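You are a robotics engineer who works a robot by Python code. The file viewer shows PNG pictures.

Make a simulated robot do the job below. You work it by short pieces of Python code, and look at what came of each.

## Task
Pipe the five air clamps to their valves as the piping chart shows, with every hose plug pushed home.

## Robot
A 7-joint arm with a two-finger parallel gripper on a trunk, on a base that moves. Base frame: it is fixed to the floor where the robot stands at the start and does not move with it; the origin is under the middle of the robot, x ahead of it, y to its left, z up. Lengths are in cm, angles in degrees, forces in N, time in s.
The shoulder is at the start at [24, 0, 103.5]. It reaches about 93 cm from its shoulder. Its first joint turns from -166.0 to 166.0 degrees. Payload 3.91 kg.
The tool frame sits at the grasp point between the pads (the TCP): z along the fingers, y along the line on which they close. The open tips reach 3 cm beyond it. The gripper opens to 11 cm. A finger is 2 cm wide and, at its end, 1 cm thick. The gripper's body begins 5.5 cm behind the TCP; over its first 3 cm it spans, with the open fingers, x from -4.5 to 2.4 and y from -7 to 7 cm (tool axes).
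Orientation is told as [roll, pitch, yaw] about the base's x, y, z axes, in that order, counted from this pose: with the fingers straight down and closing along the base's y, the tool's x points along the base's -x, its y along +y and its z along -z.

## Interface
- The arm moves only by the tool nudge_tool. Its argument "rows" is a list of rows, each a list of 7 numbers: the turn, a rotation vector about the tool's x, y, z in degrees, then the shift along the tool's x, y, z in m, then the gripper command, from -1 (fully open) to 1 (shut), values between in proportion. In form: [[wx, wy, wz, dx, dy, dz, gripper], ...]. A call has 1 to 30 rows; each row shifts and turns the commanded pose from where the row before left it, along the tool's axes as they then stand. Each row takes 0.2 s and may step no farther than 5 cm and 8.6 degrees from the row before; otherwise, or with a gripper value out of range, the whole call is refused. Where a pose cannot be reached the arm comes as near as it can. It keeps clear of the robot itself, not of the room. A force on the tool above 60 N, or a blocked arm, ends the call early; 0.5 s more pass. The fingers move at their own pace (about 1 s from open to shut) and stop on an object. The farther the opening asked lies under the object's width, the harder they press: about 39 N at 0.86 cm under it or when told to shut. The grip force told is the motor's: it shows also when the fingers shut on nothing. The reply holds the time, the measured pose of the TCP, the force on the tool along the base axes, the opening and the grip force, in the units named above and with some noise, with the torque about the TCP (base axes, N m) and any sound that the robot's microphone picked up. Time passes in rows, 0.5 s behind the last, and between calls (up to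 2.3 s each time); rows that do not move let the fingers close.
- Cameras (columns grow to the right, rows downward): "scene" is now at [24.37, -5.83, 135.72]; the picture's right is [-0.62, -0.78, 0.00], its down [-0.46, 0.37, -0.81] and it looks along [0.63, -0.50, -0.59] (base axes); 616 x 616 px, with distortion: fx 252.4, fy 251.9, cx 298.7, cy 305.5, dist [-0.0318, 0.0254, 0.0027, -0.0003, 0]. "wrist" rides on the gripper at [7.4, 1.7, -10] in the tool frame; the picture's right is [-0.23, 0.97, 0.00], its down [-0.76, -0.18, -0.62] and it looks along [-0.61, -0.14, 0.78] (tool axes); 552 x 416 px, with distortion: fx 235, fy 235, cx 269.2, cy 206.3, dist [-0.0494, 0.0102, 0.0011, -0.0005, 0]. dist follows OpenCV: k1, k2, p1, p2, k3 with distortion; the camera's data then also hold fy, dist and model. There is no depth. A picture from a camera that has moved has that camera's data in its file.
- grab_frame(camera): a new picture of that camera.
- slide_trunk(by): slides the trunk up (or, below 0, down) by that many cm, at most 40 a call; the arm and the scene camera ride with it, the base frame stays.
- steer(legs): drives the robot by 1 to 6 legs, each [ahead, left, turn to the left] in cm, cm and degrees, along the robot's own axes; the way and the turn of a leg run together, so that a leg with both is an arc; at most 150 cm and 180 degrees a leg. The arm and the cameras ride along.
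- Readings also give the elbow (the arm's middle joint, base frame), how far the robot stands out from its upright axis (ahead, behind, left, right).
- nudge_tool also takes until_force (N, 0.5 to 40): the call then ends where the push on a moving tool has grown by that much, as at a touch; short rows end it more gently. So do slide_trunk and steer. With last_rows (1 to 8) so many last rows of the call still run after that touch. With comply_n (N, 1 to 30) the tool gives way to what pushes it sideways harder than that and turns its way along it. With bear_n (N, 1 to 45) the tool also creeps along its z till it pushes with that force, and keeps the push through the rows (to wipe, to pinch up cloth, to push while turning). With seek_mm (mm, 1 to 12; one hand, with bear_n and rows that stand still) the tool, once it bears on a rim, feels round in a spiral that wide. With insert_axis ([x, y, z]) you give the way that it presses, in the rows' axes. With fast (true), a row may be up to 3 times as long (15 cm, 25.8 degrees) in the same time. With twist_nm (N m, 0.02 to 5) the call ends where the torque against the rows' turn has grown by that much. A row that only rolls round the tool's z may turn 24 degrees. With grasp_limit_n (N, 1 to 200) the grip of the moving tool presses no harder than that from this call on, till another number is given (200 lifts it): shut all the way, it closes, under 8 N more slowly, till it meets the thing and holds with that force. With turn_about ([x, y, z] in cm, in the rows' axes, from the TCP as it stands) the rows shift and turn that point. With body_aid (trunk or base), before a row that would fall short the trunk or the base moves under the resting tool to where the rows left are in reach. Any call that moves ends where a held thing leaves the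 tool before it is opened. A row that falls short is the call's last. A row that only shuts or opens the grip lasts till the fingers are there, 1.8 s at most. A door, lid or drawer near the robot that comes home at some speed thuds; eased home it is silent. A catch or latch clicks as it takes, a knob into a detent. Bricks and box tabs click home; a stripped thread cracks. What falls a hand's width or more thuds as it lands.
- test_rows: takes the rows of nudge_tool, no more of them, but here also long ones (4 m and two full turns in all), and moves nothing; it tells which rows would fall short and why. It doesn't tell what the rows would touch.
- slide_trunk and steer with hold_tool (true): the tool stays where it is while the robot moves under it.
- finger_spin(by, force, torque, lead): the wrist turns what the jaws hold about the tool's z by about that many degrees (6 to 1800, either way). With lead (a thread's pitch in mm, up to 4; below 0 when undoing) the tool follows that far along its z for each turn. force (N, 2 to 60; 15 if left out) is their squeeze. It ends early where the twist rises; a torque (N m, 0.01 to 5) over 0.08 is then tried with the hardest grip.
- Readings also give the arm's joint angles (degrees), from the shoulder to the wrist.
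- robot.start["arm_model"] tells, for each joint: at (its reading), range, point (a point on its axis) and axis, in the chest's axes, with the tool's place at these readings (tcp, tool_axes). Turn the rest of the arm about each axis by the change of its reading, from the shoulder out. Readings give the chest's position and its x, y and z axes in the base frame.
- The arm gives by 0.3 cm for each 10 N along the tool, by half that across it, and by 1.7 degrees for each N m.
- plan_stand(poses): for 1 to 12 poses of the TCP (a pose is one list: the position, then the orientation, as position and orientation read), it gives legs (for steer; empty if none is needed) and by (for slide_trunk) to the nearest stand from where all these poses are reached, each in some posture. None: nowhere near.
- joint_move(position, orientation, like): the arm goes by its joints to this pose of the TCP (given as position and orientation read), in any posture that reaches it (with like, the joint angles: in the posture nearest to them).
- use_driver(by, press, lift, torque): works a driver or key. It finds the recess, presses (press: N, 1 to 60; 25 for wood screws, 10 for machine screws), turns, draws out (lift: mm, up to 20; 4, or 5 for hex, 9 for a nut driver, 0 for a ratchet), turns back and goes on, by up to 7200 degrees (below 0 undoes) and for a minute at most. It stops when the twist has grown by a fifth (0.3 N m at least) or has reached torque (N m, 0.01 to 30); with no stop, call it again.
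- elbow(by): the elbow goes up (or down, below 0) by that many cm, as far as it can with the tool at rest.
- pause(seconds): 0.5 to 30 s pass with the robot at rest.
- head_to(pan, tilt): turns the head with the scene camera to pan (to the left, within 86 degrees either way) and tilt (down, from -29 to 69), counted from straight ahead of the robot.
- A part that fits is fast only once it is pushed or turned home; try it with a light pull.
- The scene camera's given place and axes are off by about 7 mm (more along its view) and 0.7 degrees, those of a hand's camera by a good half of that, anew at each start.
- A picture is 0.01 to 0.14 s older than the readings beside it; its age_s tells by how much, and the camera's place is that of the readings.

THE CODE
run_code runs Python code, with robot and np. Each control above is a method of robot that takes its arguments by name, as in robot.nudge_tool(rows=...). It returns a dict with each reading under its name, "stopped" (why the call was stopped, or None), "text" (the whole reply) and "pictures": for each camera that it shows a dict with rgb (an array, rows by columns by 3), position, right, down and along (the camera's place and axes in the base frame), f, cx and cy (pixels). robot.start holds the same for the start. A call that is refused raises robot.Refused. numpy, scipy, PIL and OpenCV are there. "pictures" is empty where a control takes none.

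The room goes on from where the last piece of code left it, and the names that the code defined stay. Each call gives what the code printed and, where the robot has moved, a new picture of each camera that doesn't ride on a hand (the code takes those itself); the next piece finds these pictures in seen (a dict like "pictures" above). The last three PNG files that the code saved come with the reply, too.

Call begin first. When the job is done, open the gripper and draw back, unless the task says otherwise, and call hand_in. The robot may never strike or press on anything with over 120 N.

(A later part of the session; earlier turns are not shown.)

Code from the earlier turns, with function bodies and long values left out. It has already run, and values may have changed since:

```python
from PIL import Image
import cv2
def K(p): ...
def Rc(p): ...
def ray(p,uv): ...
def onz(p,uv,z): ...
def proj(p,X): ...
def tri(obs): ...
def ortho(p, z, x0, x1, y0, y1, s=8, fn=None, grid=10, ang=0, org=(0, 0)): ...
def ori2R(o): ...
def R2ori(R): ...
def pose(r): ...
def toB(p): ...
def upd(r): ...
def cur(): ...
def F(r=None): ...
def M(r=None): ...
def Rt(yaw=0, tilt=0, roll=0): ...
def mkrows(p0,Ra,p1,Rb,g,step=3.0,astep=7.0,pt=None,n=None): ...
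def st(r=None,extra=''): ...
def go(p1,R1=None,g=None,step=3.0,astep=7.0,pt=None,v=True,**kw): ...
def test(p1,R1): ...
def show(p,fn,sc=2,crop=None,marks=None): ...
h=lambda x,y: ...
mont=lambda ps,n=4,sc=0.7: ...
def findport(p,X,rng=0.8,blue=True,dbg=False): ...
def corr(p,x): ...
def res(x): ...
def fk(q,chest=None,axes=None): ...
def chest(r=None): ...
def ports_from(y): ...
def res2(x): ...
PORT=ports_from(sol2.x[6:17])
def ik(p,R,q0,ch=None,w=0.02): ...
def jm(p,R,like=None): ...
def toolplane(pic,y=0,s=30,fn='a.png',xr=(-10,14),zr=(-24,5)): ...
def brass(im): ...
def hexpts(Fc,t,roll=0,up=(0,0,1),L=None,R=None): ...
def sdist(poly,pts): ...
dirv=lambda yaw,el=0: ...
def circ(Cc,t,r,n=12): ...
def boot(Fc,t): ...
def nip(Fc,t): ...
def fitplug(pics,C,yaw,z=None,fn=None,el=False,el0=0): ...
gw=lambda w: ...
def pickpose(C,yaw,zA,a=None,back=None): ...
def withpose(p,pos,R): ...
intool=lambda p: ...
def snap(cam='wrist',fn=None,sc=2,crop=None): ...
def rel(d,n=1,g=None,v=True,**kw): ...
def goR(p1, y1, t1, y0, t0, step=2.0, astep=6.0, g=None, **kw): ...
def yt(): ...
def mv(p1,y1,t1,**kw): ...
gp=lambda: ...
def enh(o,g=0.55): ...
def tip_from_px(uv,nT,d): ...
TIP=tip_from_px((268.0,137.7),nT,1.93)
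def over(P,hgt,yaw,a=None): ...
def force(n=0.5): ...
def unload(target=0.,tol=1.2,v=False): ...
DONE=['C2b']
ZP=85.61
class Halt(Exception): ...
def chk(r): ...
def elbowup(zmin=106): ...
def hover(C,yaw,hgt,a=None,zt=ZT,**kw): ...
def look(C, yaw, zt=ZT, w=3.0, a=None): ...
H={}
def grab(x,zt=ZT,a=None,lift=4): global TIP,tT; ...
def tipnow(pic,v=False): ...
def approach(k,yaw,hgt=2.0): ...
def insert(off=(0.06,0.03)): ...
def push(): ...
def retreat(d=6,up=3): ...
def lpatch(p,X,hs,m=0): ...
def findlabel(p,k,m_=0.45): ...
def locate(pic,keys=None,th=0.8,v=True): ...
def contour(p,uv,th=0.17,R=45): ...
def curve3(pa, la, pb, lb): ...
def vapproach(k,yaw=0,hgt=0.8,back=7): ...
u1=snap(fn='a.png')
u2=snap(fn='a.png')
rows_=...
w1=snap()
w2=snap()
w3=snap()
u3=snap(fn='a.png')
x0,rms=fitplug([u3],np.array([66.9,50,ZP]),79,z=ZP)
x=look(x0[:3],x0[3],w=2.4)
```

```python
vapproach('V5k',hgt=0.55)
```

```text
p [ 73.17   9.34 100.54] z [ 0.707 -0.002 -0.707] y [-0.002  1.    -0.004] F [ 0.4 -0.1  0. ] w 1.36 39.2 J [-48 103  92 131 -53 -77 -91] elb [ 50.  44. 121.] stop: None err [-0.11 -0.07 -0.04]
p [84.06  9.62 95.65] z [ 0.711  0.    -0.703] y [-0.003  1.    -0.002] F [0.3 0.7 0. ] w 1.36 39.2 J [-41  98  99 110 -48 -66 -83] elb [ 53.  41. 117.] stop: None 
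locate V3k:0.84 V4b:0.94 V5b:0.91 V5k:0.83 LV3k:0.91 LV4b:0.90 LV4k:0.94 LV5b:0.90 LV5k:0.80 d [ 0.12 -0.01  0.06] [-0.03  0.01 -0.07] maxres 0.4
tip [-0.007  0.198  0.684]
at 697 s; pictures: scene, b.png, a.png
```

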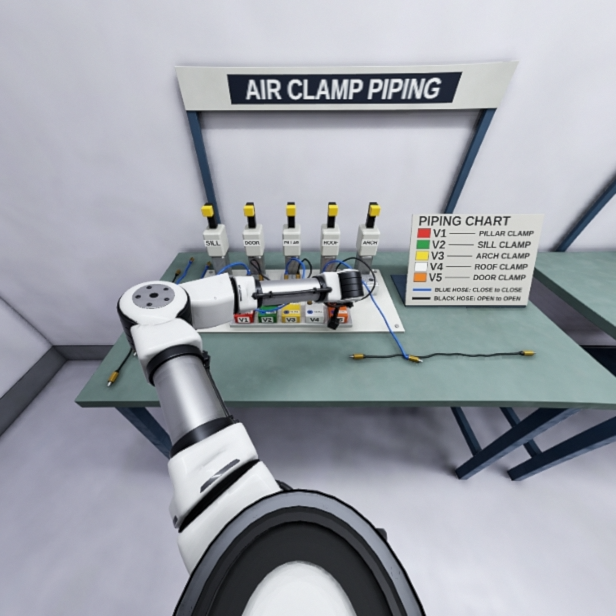

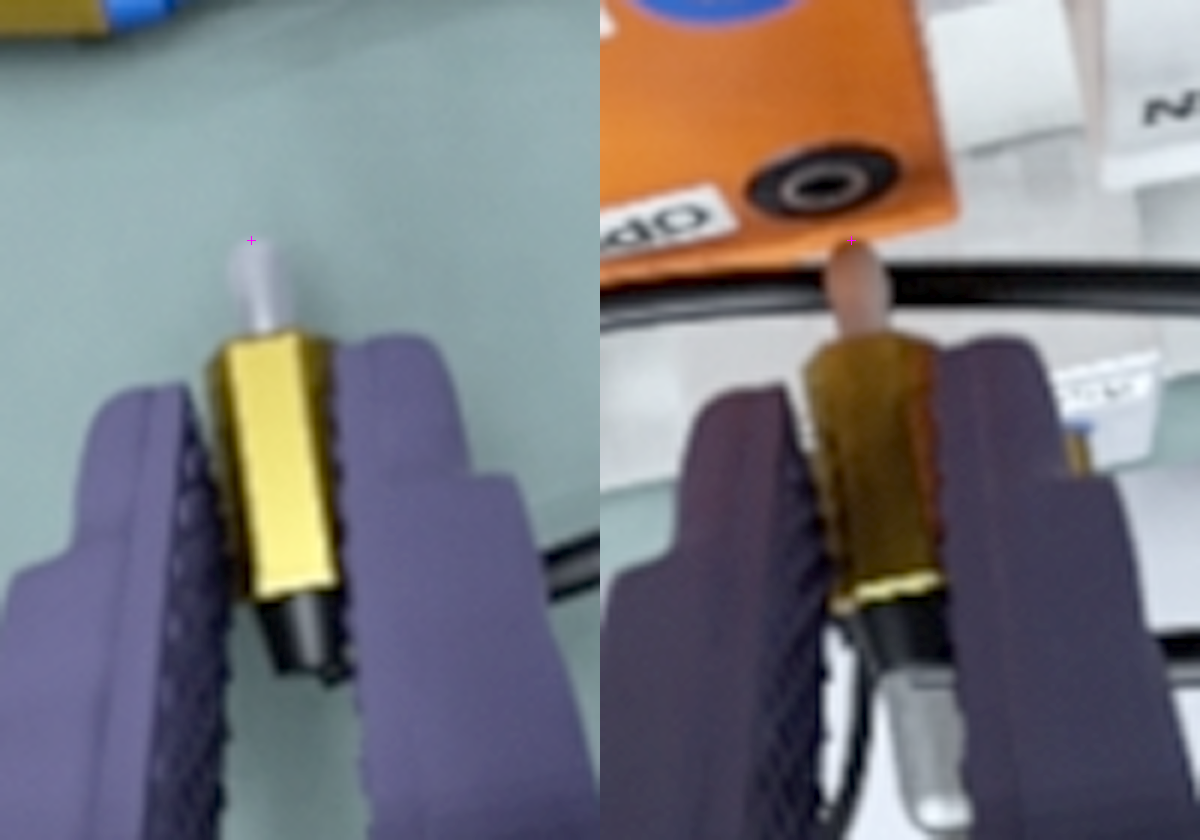

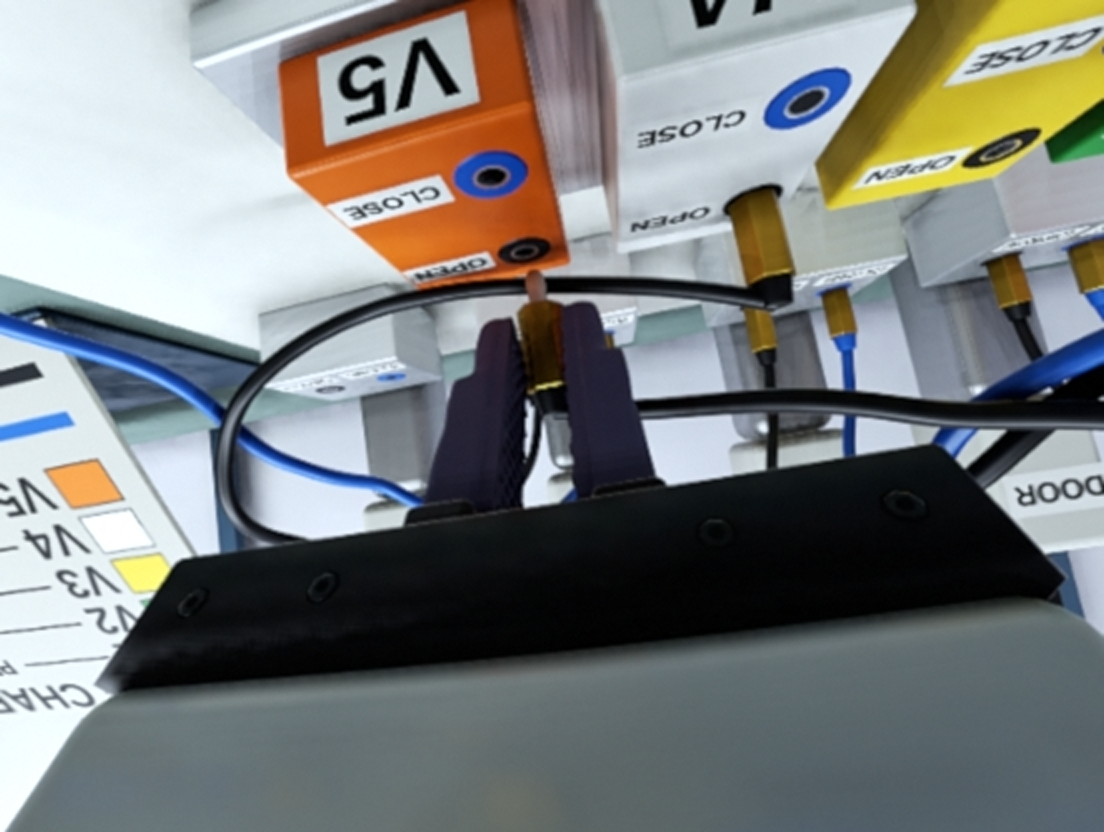

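```python
chk(rel([-8,0,0],8,until_force=6));w1=snap()
chk(rel([0,0,5.5],6,until_force=6));w2=snap()
p_,R_=over(PORT['V5k'],6,0);chk(go(p_,R_,step=1,until_force=6));w3=snap()
p_,R_=over(PORT['V5k'],1.5,0);chk(go(p_,R_,step=.7,until_force=6));w4=snap();print(tipnow(w4,True)-PORT['V5k'])
Image.fromarray(mont([w['rgb'] for w in(w1,w2,w3,w4)],2,1.3)).save('a.png')
```

```text
p [76.25  9.63 95.68] z [ 0.711  0.    -0.703] y [-0.003  1.    -0.002] F [-0.7 -0.2 -0.5] w 1.36 39.3 J [-46 100  98 126 -47 -73 -91] elb [ 51.  43. 117.] stop: None 
p [ 76.13   9.66 101.07] z [ 0.711  0.002 -0.703] y [-0.004  1.    -0.001] F [-0.9 -0.2  0.5] w 1.36 39.1 J [-47 104  92 126 -54 -74 -88] elb [ 50.  43. 121.] stop: None 
p [ 84.12   9.25 101.06] z [ 0.706 -0.002 -0.708] y [ 0.001  1.    -0.001] F [0.  0.4 0.3] w 1.36 39.2 J [-42 102  94 110 -56 -68 -79] elb [ 53.  41. 120.] stop: None err [-0.09 -0.16  0.03] 0.20
p [84.38  9.45 96.52] z [ 0.705 -0.005 -0.71 ] y [ 0.004  1.    -0.004] F [ 0.2 -0.6 -0.7] w 1.36 39.0 J [-41  99  98 110 -51 -67 -81] elb [ 53.  41. 117.] stop: None err [ 0.17  0.05 -0.01] 0.40
locate V3k:0.86 V4b:0.95 V5b:0.93 LV3k:0.90 LV4b:0.89 LV4k:0.85 LV5b:0.86 d [0.08 0.01 0.08] [ 0.03 -0.09  0.06] maxres 0.2
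[0.238 0.034 1.557]
at 709 s; pictures: scene, a.png
```

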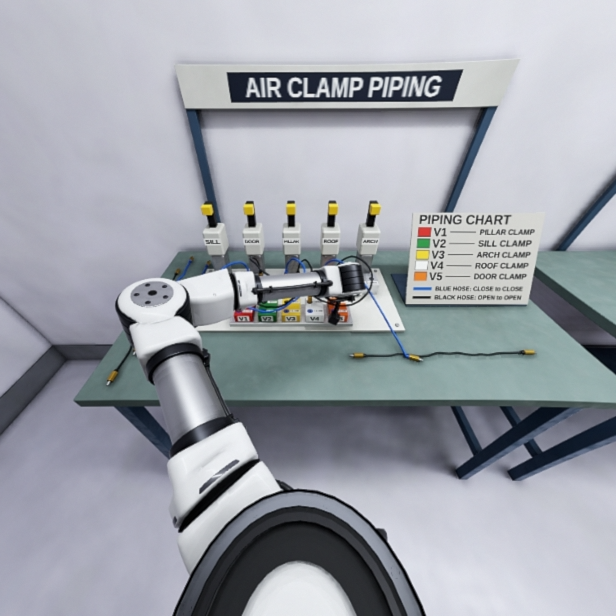

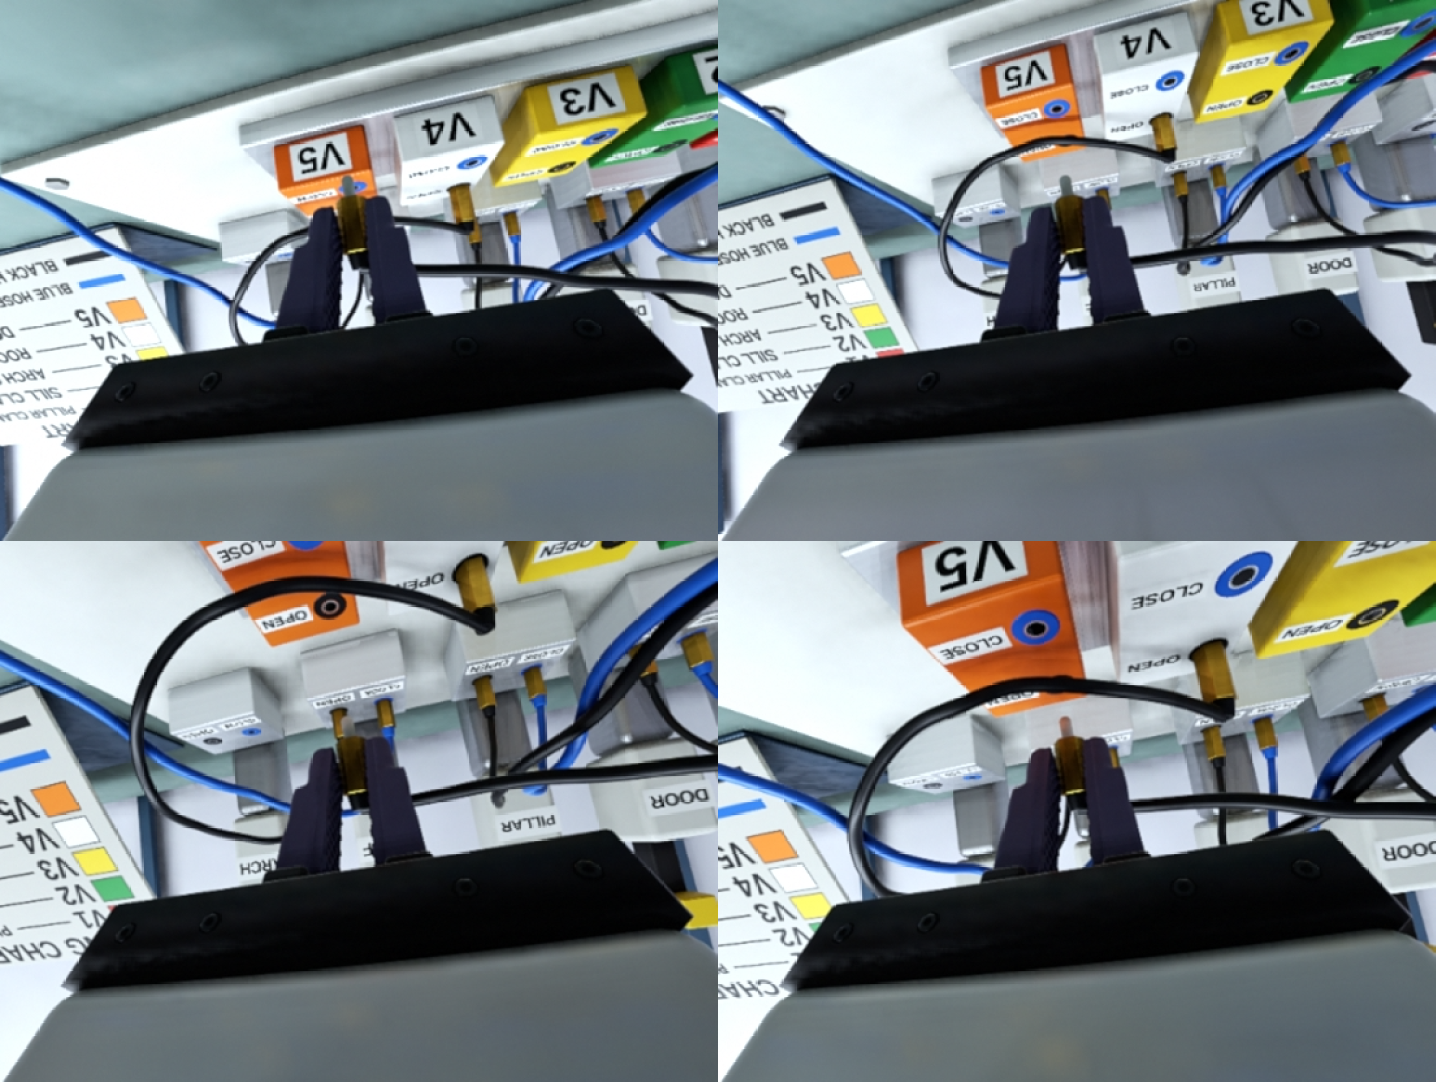

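```python
m2=lambda x,y:((x%718)/1.3*2,(y%541)/1.3*2)
curve3(w4,[m2(1100,692),m2(1052,685),m2(1000,690)],w3,[m2(*q) for q in[(485,625),(430,602),(380,590),(325,583),(280,586),(240,595),(200,620),(160,660)]])
```

```text
(587.6923076923076, 232.3076923076923) [82.9 11.3 93.3] 0.0
(513.8461538461538, 221.53846153846152) [82.6  9.7 92.7] 0.8
(433.8461538461538, 229.23076923076923) [82.3  7.8 92.6] 0.7
at 709 s; pictures: none, as the robot has not moved
```

```python
insert(off=(0.07,0.03));retreat(up=5);
chk(mv([74,16,112],0,10,until_force=8))
v3=snap(fn='a.png')
chk(mv([66,40,110],0,0,until_force=8))
sc=snap('scene','c.png',4,(130,220,450,400))
```

```text
at mouth [0.046 0.005 0.451]
first touch [ 0.149  0.03  -0.569] [-0.022  0.223  0.8  ]
  push [ 0.5 -0.   5.7] -0.77
HEARD snap
  push [1.4 0.3 8.8] -1.32
  push [ 0.1  0.1 16.8] -1.39
pushed [ 0.156  0.024 -1.342]
pull [-1.614  0.874 -4.4  ] [ 0.139  0.022 -1.333]
p [75.75  9.68 99.47] z [ 0.711  0.004 -0.703] y [-0.005  1.     0.   ] F [ 3.9  1.7 -0.4] w 2.79 0.1 J [-47 102  93 126 -52 -75 -89] elb [ 50.  44. 119.] stop: None 
p [ 73.18  15.66 114.79] z [ 0.167  0.001 -0.986] y [0.007 1.    0.002] F [-0.4  0.   0.2] w 2.82 0.1 J [ -48  109   70  100 -104  -99  -56] elb [ 49.  43. 125.] stop: None err [-0.02 -0.34 -0.01]
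p [ 65.86  40.16 112.89] z [ 0.009 -0.009 -1.   ] y [ 0.     1.    -0.009] F [ 0.8  0.3 -0.4] w 2.82 0.0 J [ -80  107   71  102 -111 -103  -27] elb [ 33.  53. 123.] stop: None err [ 0.16  0.16 -0.01]
at 752 s; pictures: scene, b.png, a.png, c.png
```

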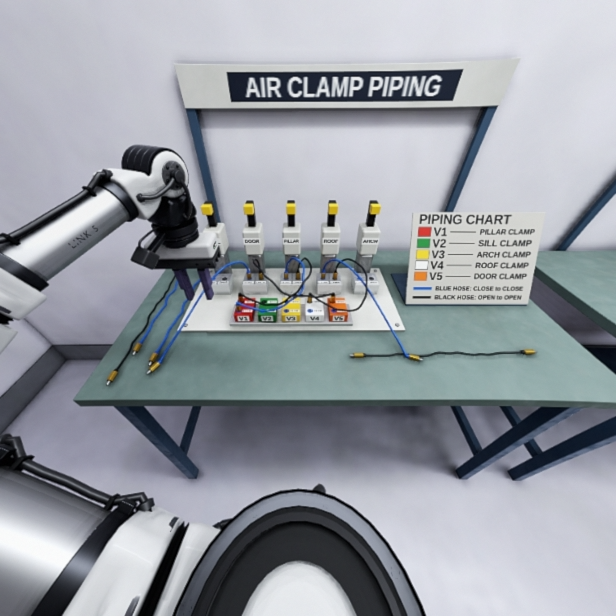

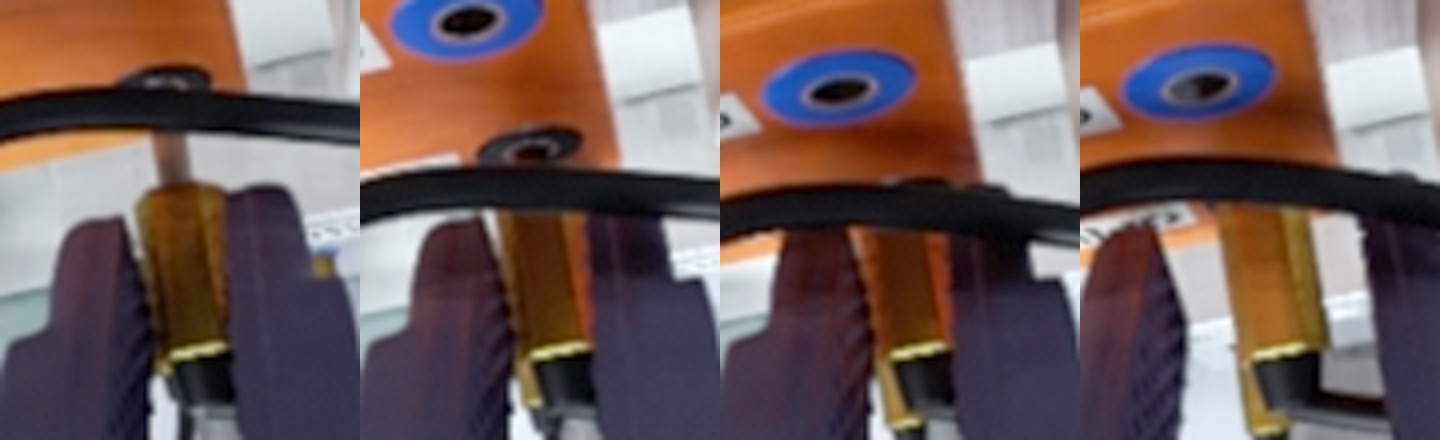

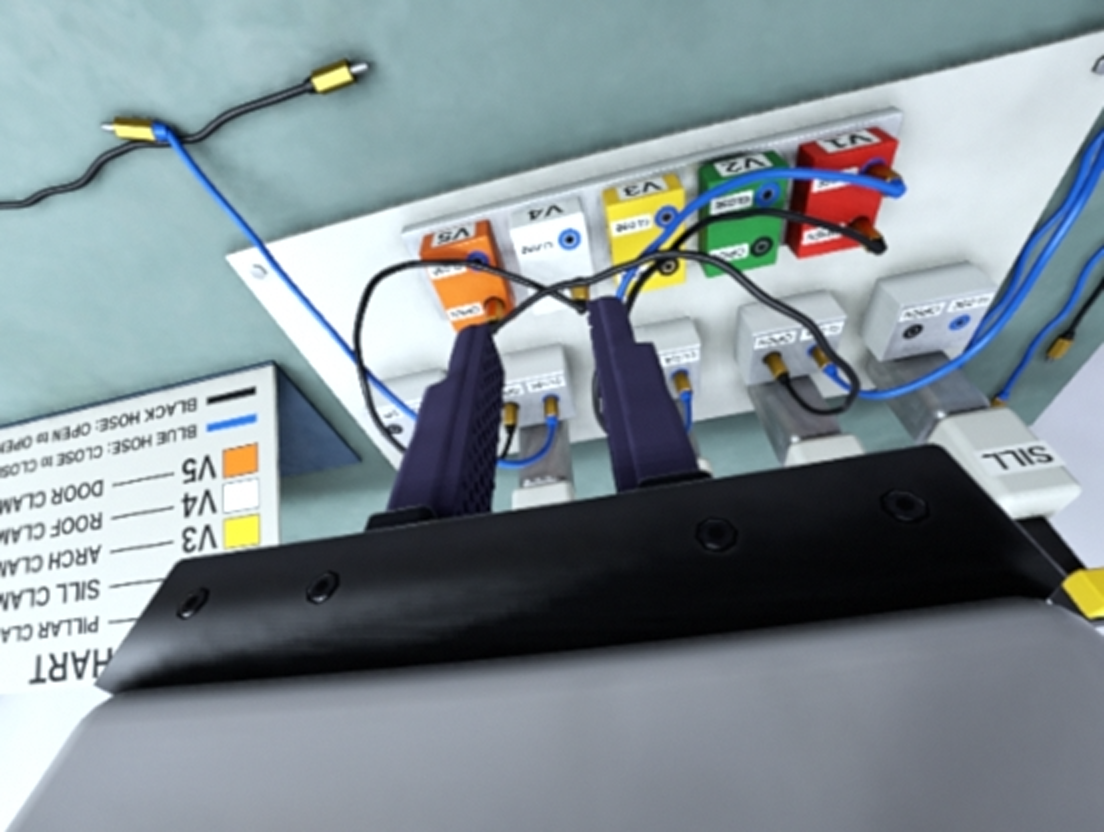

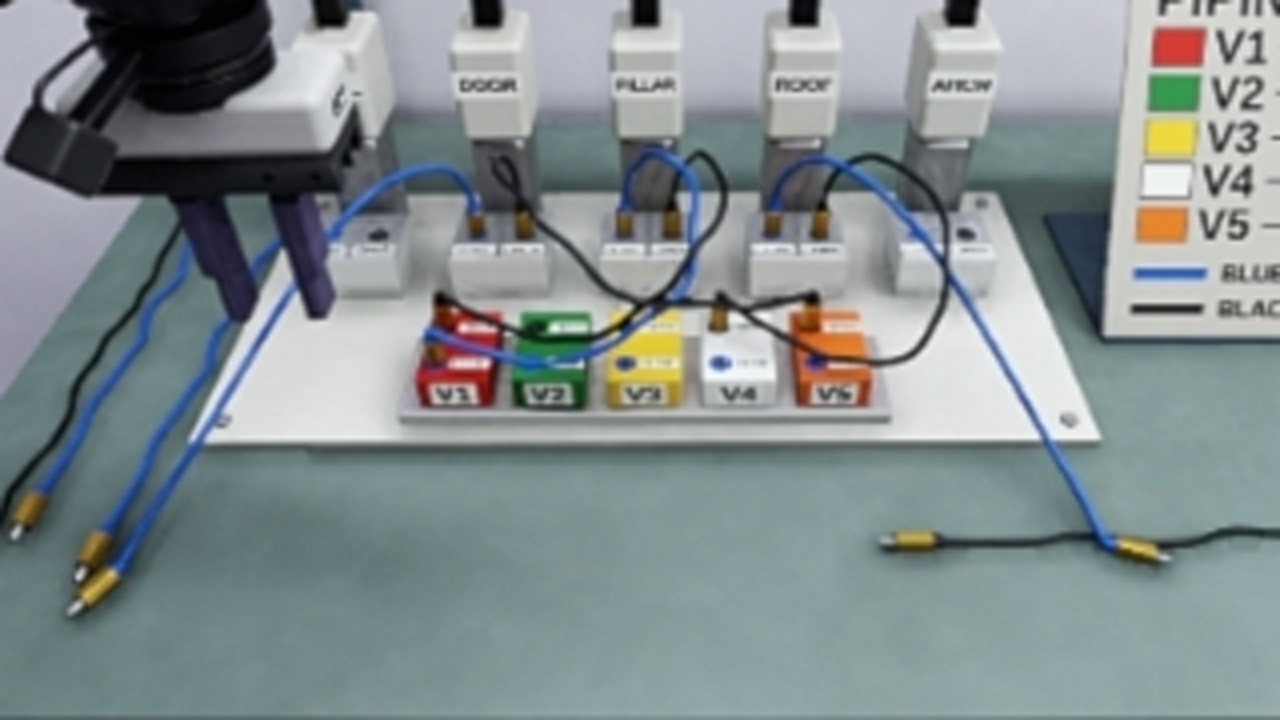

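```python
chk(mv([84,22,110],0,0,g=-1));upd(robot.pause(seconds=.5))
v4=snap();v4=withpose(v4,*locate(v4,keys=[k for k in PORT if k not in DONE]))
chk(mv([71,22,100],0,40));upd(robot.pause(seconds=.5))
v5=snap();v5=withpose(v5,*locate(v5,keys=[k for k in PORT if k not in DONE]))
def showg(p,fn,sc=4,crop=(120,20,470,220)):
    o=show(p,None,sc,crop)
    for x_ in range(0,o.shape[1],100):cv2.putText(o,str(x_),(x_,12),0,.4,(255,0,0),1)
    Image.fromarray(o).save(fn)
showg(v4,'a.png');showg(v5,'b.png')
```

```text
p [ 83.6   21.85 112.74] z [-0.007  0.009 -1.   ] y [0.    1.    0.009] F [ 0.7 -0.2 -0.4] w 10.96 0.1 J [ -38  110   84   68 -106 -103  -33] elb [ 53.  38. 124.] stop: None err [-0.1  -0.15 -0.16]
locate C1k:0.96 V3k:0.90 V4b:0.96 LV1b:0.86 LV1k:0.89 LV3k:0.92 LV4b:0.89 LV5b:0.81 d [-0.07  0.13 -0.09] [ 0.07  0.03 -0.05] maxres 0.2
p [ 68.89  21.99 101.94] z [ 0.641 -0.001 -0.767] y [ 0.002  1.    -0.   ] F [0.3 0.1 0.4] w 10.96 0.2 J [-74 103  83 138 -66 -70 -73] elb [ 37.  53. 120.] stop: None err [-0.02 -0.01 -0.09]
locate V2b:0.81 V3k:0.90 V4b:0.80 d [0.07 0.09 0.08] [ 0.03 -0.05  0.03] maxres 0.1
at 758 s; pictures: scene, a.png, b.png
```

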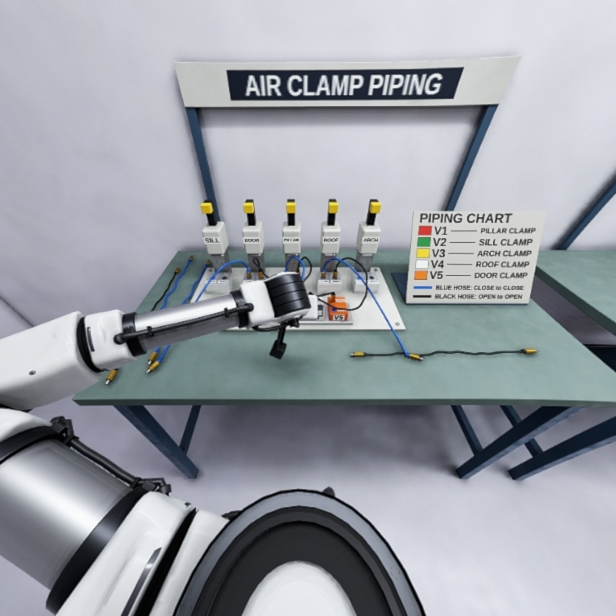

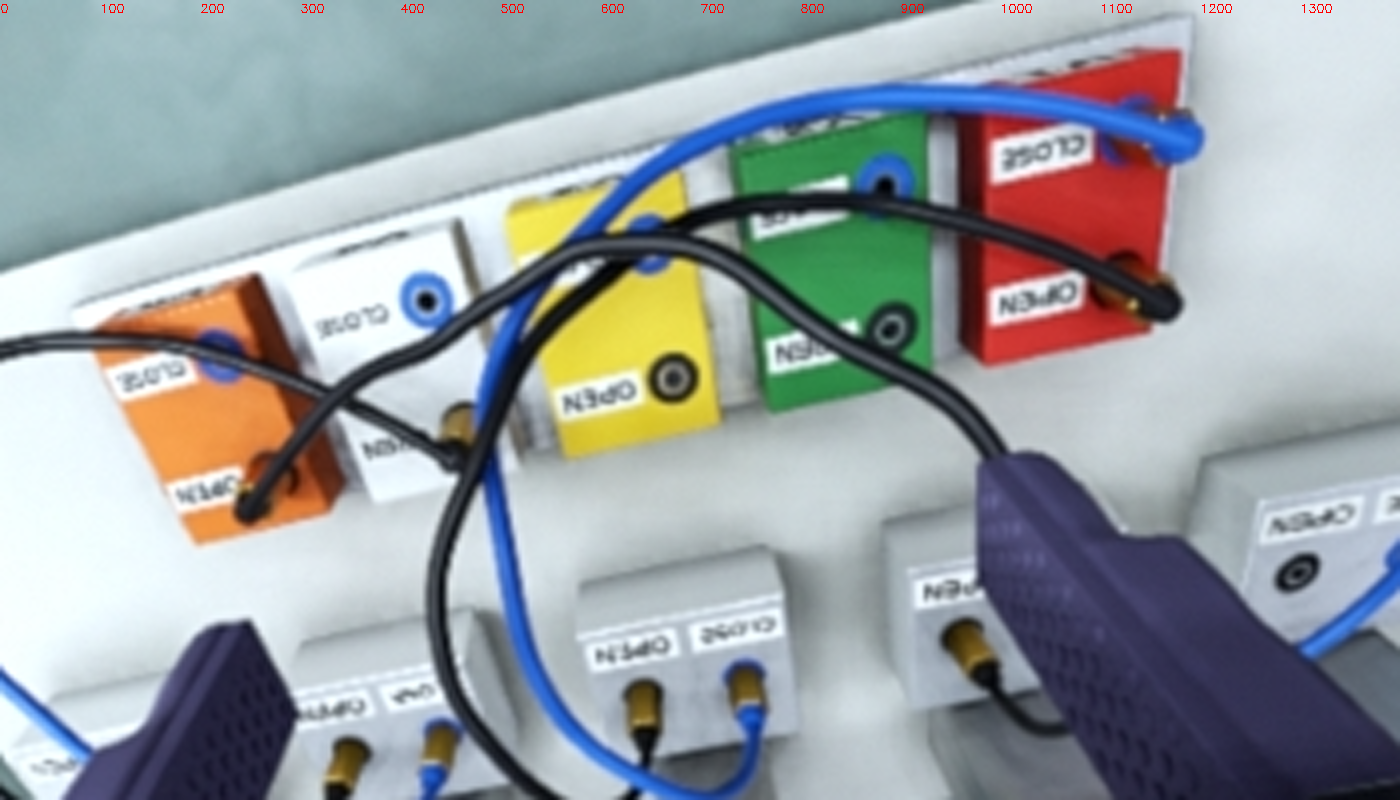

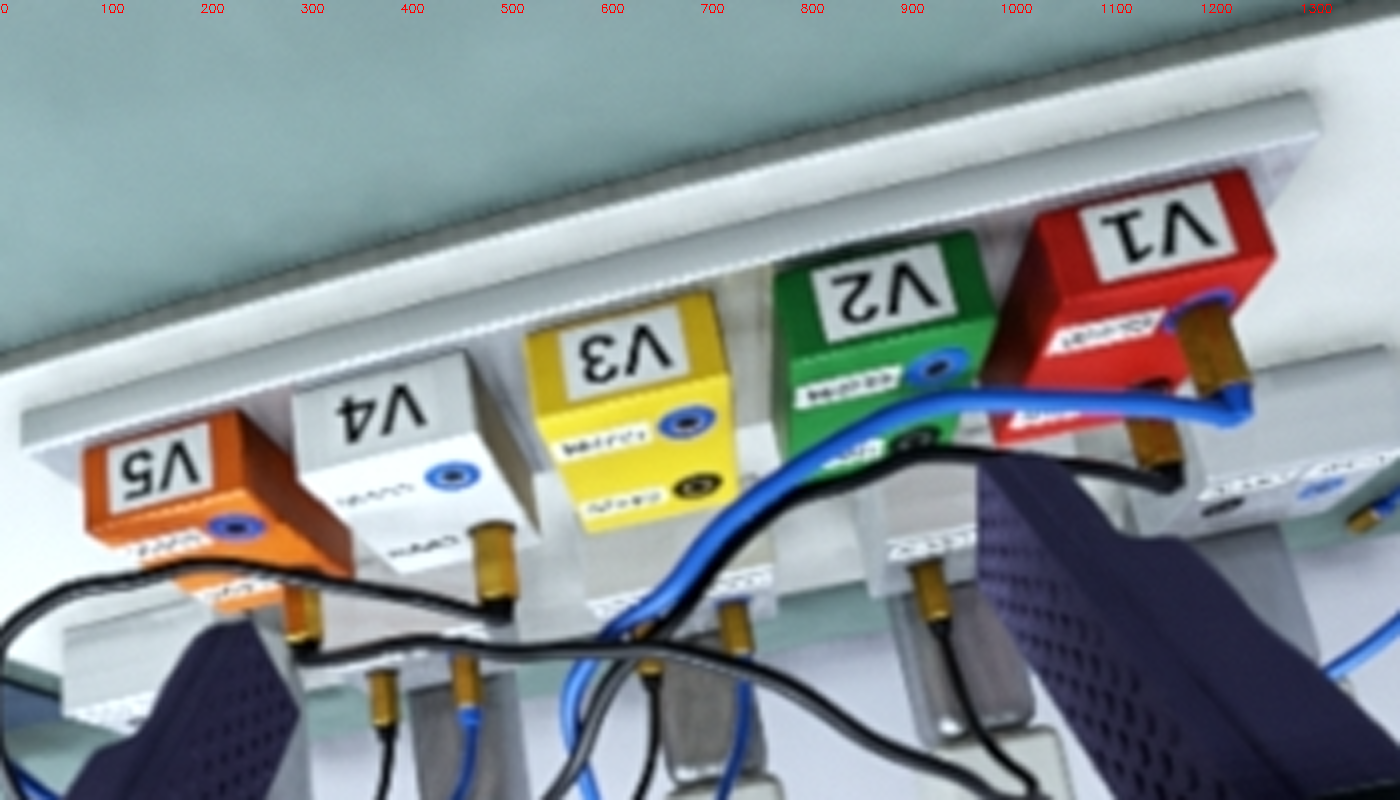

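```python
m4=lambda L:[((120+x/4)*2,(20+y/4)*2) for x,y in L]
print('V1b');curve3(v4,m4([(1050,108),(900,96),(780,108),(660,170),(560,255),(500,360)]),v5,m4([(1240,408),(1100,402),(960,402),(880,422),(800,470),(730,525),(670,595),(600,645),(570,700)]))
print('V1k');curve3(v4,m4([(1000,232),(870,203),(750,207),(630,260),(520,360)]),v5,m4([(1170,485),(1060,465),(930,455),(870,478),(790,500),(720,555),(670,620),(615,675),(570,770)]))
print('V5k');curve3(v4,m4([(340,392),(440,340),(540,270),(640,243),(740,270),(840,335),(940,395)]),v5,m4([(305,658),(420,642),(520,652),(640,648),(740,670),(820,710),(900,758),(990,795)]))
print('V4k');curve3(v4,m4([(330,393),(220,355),(100,341)]),v5,m4([(500,612),(400,595),(300,578),(200,566),(90,585),(20,620)]))
```

```text
V1b
(765.0, 94.0) [80.9 34.8 93.7] 0.5
(690.0, 88.0) [79.8 31.  93.4] 0.7
(630.0, 94.0) [79.4 27.8 93.9] 0.2
(570.0, 125.0) [79.9 24.5 95.2] 0.2
(520.0, 167.5) [80.9 21.7 96.8] 0.8
(490.0, 220.0) [82.8 19.6 97.7] 0.2
V1k
(740.0, 156.0) [83.7 33.5 93.7] 0.3
(675.0, 141.5) [82.2 30.1 93.5] 0.2
(615.0, 143.5) [81.4 26.7 94.2] 0.5
(555.0, 170.0) [81.6 23.3 96.1] 0.2
(500.0, 220.0) [82.8 20.2 98.3] 0.2
V5k
(410.0, 236.0) [83.2 14.5 95.4] 0.0
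(460.0, 210.0) [82.2 18.  96.7] 0.6
(510.0, 175.0) [81.  21.1 97.6] 0.3
(560.0, 161.5) [80.8 23.6 98.6] 0.4
(610.0, 175.0) [81.6 25.7 99.9] 0.5
(660.0, 207.5) [ 83.2  27.5 101.1] 0.2
(710.0, 237.5) [ 84.6  29.4 102.1] 0.7
V4k
(405.0, 236.5) [83.7 13.5 93.3] 0.0
(350.0, 217.5) [81.9 10.4 92.6] 0.4
(290.0, 210.5) [80.6  6.9 92.5] 0.0
at 758 s; pictures: none, as the robot has not moved
```

```python
chk(mv([68,48,102],-20,0,g=gw(2.4)))
chk(mv([72.0,56.1,92],-25,0))
chk(mv([72.0,56.1,85.8],-25,0,step=.7,until_force=3));w1=snap()
chk(mv([69.5,49,85.8],-25,0,step=1,until_force=4));w2=snap()
chk(mv([69.3,48.6,95],-25,0,g=gw(3.5),until_force=4));w3=snap()
chk(mv([66,51,100],-27,-15));u3=snap()
Image.fromarray(mont([w['rgb'] for w in(w1,w2,w3)],3,.9)).save('b.png')
ortho(u3,ZP,56,80,36,70,30,'c.png',grid=2);
```

```text
p [ 67.72  48.12 104.82] z [-0.001 -0.003 -1.   ] y [ 0.34   0.94  -0.003] F [-1.   0.7 -0.8] w 2.43 0.0 J [ -82  105   84   96 -106  -94    5] elb [ 32.  54. 122.] stop: None err [ 0.01  0.02 -0.08]
p [71.7  56.28 95.02] z [ 0.004  0.004 -1.   ] y [0.424 0.906 0.005] F [ 0.5 -0.6 -0.2] w 2.43 0.1 J [-77  96  93  79 -97 -88  23] elb [ 36.  54. 116.] stop: None err [-0.03  0.05  0.12]
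p [71.79 56.27 88.63] z [-0.003  0.001 -1.   ] y [0.423 0.906 0.   ] F [-0.4 -1.1 -0.3] w 2.43 0.1 J [-76  93  97  79 -94 -84  22] elb [ 36.  54. 113.] stop: None err [ 0.06  0.04 -0.07]
p [69.31 49.12 88.79] z [ 0.006 -0.003 -1.   ] y [0.424 0.906 0.   ] F [ 0.7 -1.  -0.2] w 2.43 0.1 J [-80  94  96  95 -94 -83  10] elb [ 34.  55. 113.] stop: None err [ 0.08 -0.01  0.09]
p [68.96 48.64 97.98] z [-0.002 -0.001 -1.   ] y [ 0.423  0.906 -0.002] F [ 0.2 -0.3 -0.3] w 3.5 0.2 J [ -80  101   89   95 -101  -90   10] elb [ 33.  55. 118.] stop: None err [-0.07 -0.09  0.08]
p [ 66.55  50.92 102.65] z [-0.232  0.114 -0.966] y [ 0.452  0.892 -0.003] F [ 0.5  0.9 -0.8] w 3.5 0.0 J [ -76  107   91   89 -103 -104   15] elb [ 35.  53. 122.] stop: None err [ 0.14  0.13 -0.23]
at 775 s; pictures: scene, b.png, c.png
```

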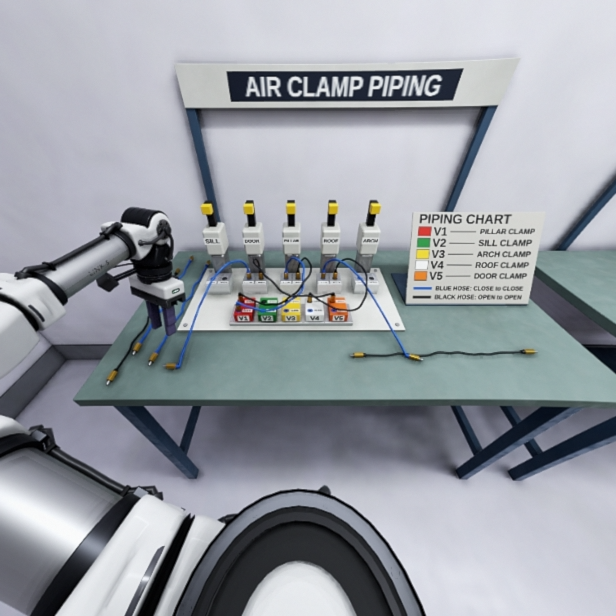

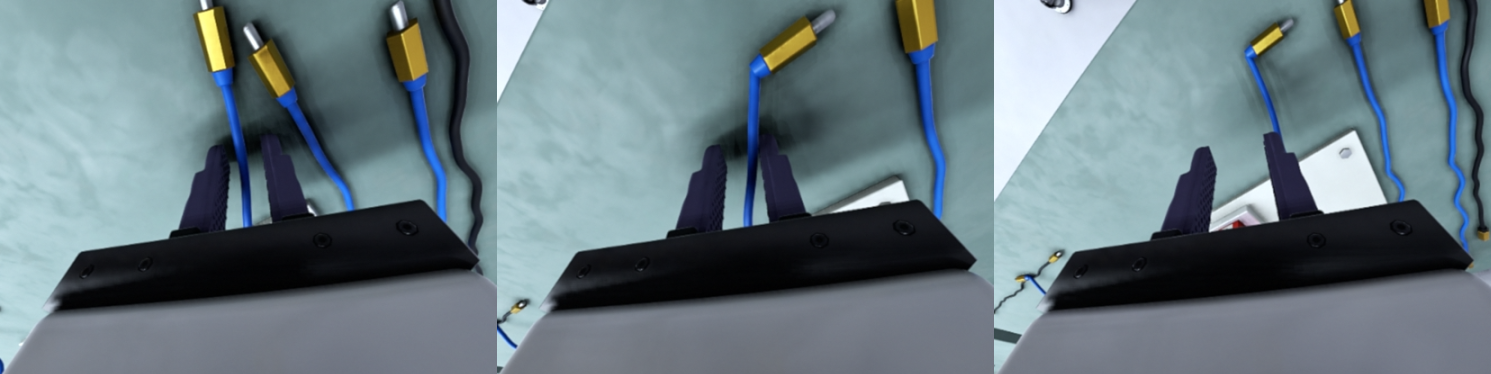

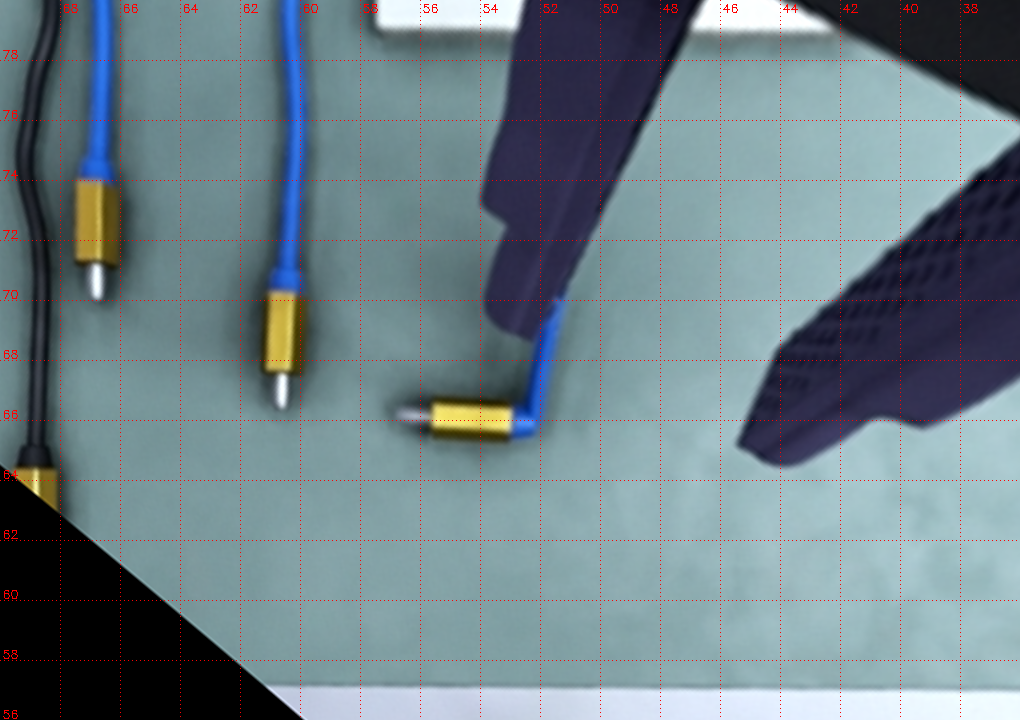

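```python
x0,rms=fitplug([u3],np.array([66.05,54.3,ZP]),86,z=ZP);print(x0,rms)
chk(mv([65,52,100],-94,-25))
x=look(x0[:3],x0[3],w=2.4)
grab(x)
Image.open('b.png').save('c.png')
chk(mv([70,50,104],-70,-10,until_force=8));chk(mv([76,32,110],-30,20,until_force=8));chk(mv([79,11,107],0,45,until_force=8))
P=PORT['V5b'];p_,R_=over(P,3,0);chk(go(p_+[-3.3,0,0],R_,step=1,until_force=6))
b=snap(fn='a.png');print(tipnow(b,True)-P)
Image.fromarray(np.hstack([enh(show(q,None,6,(225,95,325,235),proj(intool(q),TIP)),.7) for q in(H['g2'],b)])).save('b.png')
```

```text
[66.052 54.345 85.61  87.296  0.489 -0.045 -0.   ] 0.21
p [ 64.9   51.02 102.87] z [ 0.025  0.425 -0.905] y [ 0.998 -0.062 -0.002] F [0.5 0.2 0.6] w 3.5 0.0 J [-86 110  89 110 -85 -93  69] elb [ 30.  54. 124.] stop: None err [-0.03 -0.03  0.11]
p [65.86 52.39 94.88] z [ 0.043  0.705 -0.708] y [ 0.998 -0.058  0.002] F [ 0.1 -0.7 -0.3] w 2.4 0.1 J [-77 108 106 115 -62 -93  54] elb [ 35.  53. 122.] stop: None err [-0.1  -0.04  0.05]
fit1 [65.799 54.081 85.61  86.894  0.945  0.441 -0.   ] 0.25
p [65.73 52.15 90.2 ] z [ 0.036  0.706 -0.707] y [ 0.999 -0.05   0.001] F [ 0.2 -0.3  0.7] w 2.4 0.2 J [-75 104 111 114 -58 -92  51] elb [ 36.  53. 120.] stop: None err [ 0.04 -0.02 -0.13]
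fit2 [65.901 54.057 85.61  87.058  1.91   0.459 -0.   ] 0.28
touch A [65.916 53.521 85.022] True
in tool [0.665 0.003 3.803] [0.704 0.093 0.704] roll 4.0 0.46
p [65.78 52.26 91.72] z [ 0.037  0.705 -0.708] y [ 0.999 -0.05   0.002] F [ 0.4 -0.3  0.5] w 1.34 39.1 J [-76 105 109 114 -59 -93  52] elb [ 36.  53. 120.] stop: None 
p [ 70.22  49.74 107.01] z [-0.062  0.169 -0.984] y [ 0.942  0.336 -0.002] F [-0.6  0.4  0. ] w 1.33 39.3 J [ -75  106   84   89  -98 -102   56] elb [ 36.  52. 123.] stop: None err [ 0.15 -0.06  0.1 ]
p [ 74.86  32.5  112.67] z [ 0.299 -0.173 -0.938] y [ 0.497  0.867 -0.002] F [-0.7  0.3 -0.1] w 1.33 38.7 J [ -72  105   73  100 -108  -83   -3] elb [ 38.  52. 123.] stop: None err [-0.04 -0.14  0.05]
p [ 76.9   11.08 108.86] z [ 0.706  0.005 -0.708] y [-0.004  1.     0.004] F [-0.2 -0.  -0.2] w 1.33 39.1 J [-50 108  81 122 -66 -76 -79] elb [ 48.  45. 124.] stop: None err [0.16 0.08 0.02]
p [76.49  9.49 97.94] z [ 0.705 -0.006 -0.71 ] y [ 0.005  1.    -0.004] F [ 0.4 -0.5 -0.7] w 1.33 38.9 J [-46 100  94 125 -51 -74 -88] elb [ 50.  44. 118.] stop: None err [-0.23  0.06 -0.18] 0.42
locate V4b:0.91 V5b:0.87 LV3b:0.86 LV4b:0.86 LV5b:0.76 d [0.18 0.01 0.11] [ 0.01 -0.04  0.01] maxres 0.2
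[-3.367  0.045  2.918]
at 814 s; pictures: scene, c.png, a.png, b.png
```

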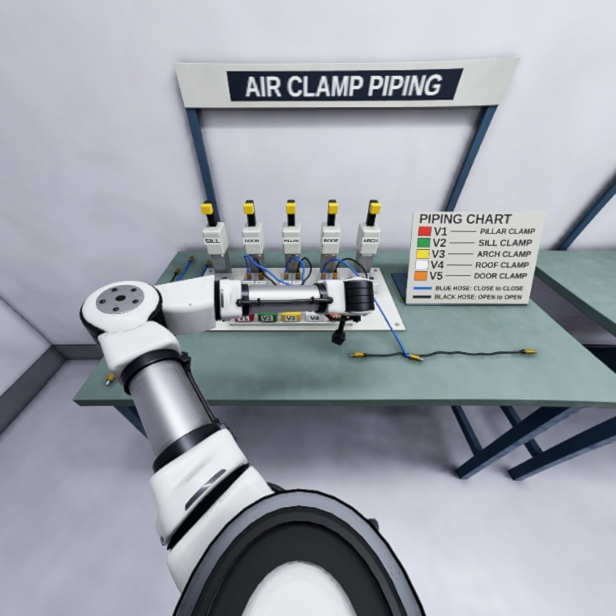

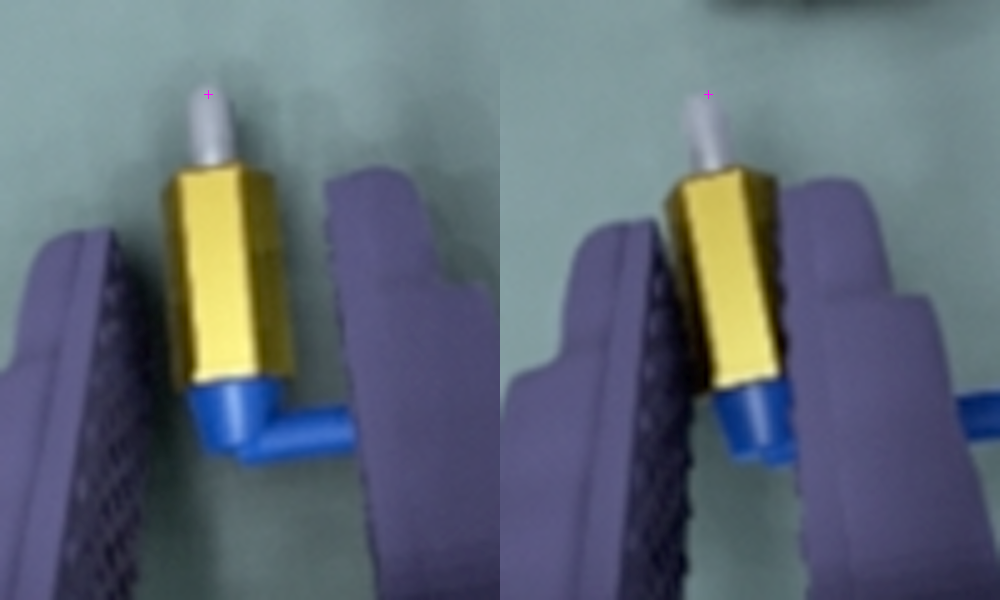

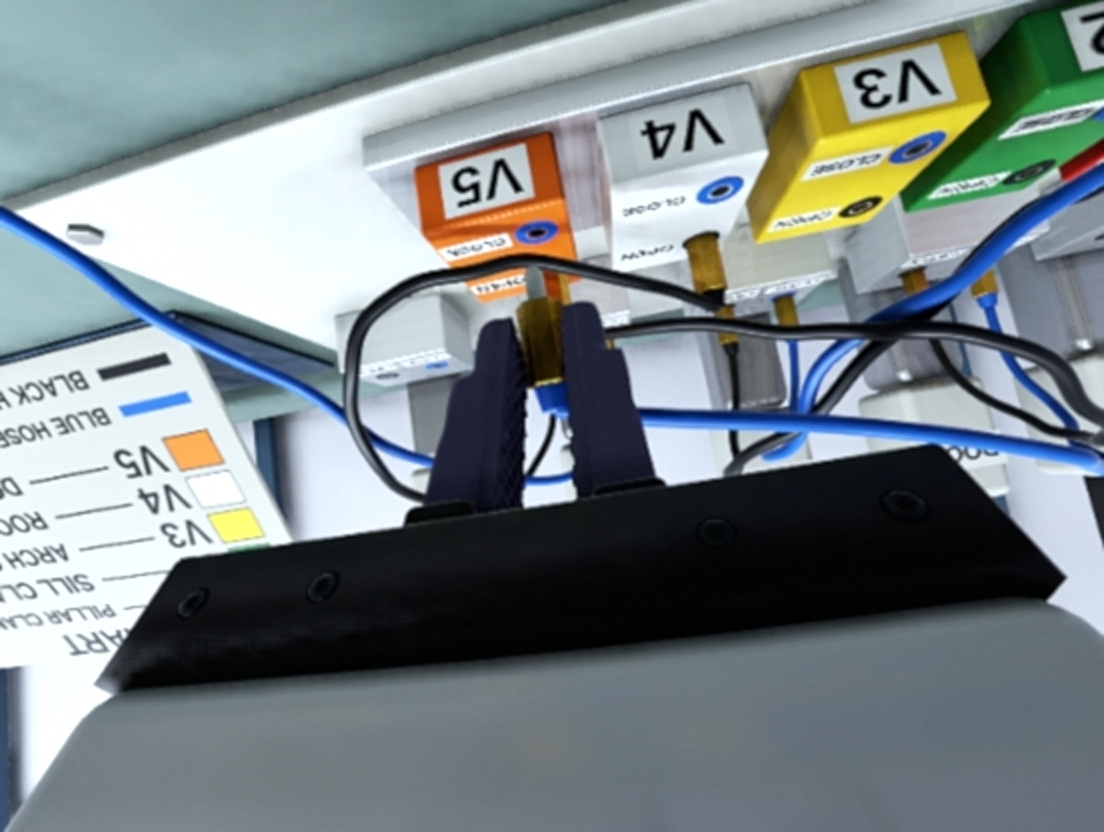

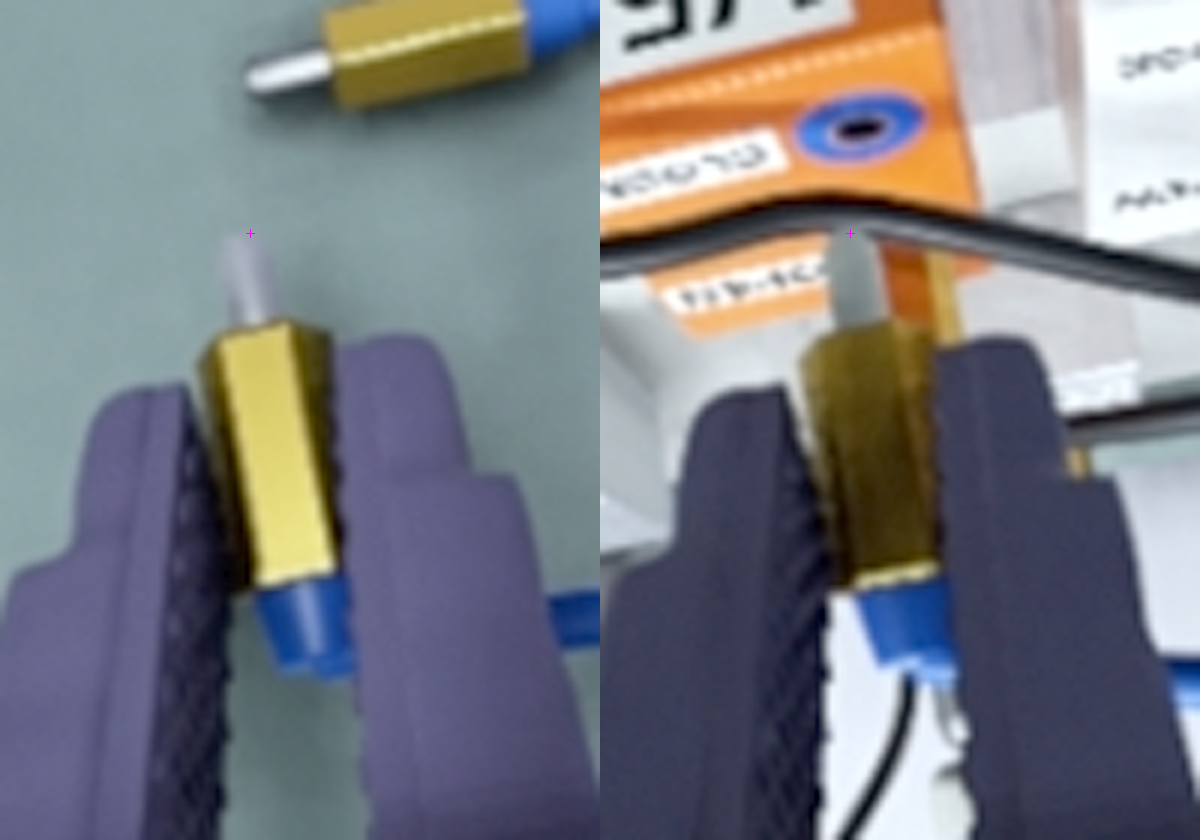

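```python
e=tipnow(snap())-P
chk(rel([0,-e[1]+.03,0.2-e[2]],4,until_force=6));w1=snap();e=tipnow(w1,True)-P;print(e)
chk(rel([-e[0]-1.2,0,0.15-e[2]],5,until_force=4));w2=snap();e=tipnow(w2,True)-P;print(e)
chk(rel([0.07-e[0],0.03-e[1],0.15-e[2]],5,until_force=4));w3=snap();e=tipnow(w3,True)-P;print(e)
Image.fromarray(np.hstack([enh(show(q,None,4,(210,95,330,235)),.7) for q in(w1,w2,w3)])).save('b.png')
H.update(k='V5b',yaw=0)
```

```text
p [76.72  9.36 95.16] z [ 0.705 -0.006 -0.71 ] y [ 0.005  1.    -0.004] F [-1.   0.1  0.1] w 1.33 39.3 J [-46  98  98 125 -46 -74 -89] elb [ 51.  43. 116.] stop: None 
locate  d [-0.04  0.02  0.07] [0. 0. 0.] maxres 0.0
[-3.354 -0.07   0.103]
p [78.72  9.36 95.36] z [ 0.705 -0.006 -0.71 ] y [ 0.005  1.    -0.004] F [ 0.4 -1.   0.1] w 1.33 38.5 J [-44  98  98 121 -47 -72 -87] elb [ 52.  43. 117.] stop: None 
locate V3k:0.86 V4b:0.87 LV3b:0.83 LV4b:0.81 d [0.03 0.04 0.01] [-0.02 -0.03  0.  ] maxres 0.2
[-1.284 -0.059  0.244]
p [80.    9.56 95.27] z [ 0.705 -0.006 -0.71 ] y [ 0.005  1.    -0.004] F [0.6 0.  0. ] w 1.33 39.4 J [-44  97  98 118 -47 -71 -86] elb [ 52.  42. 116.] stop: None 
locate V3k:0.87 V4b:0.86 LV3b:0.90 LV3k:0.81 LV4b:0.87 LV4k:0.82 d [ 0.1  -0.04  0.09] [ 0.01 -0.04 -0.05] maxres 0.2
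[0.074 0.067 0.226]
at 819 s; pictures: scene, b.png
```

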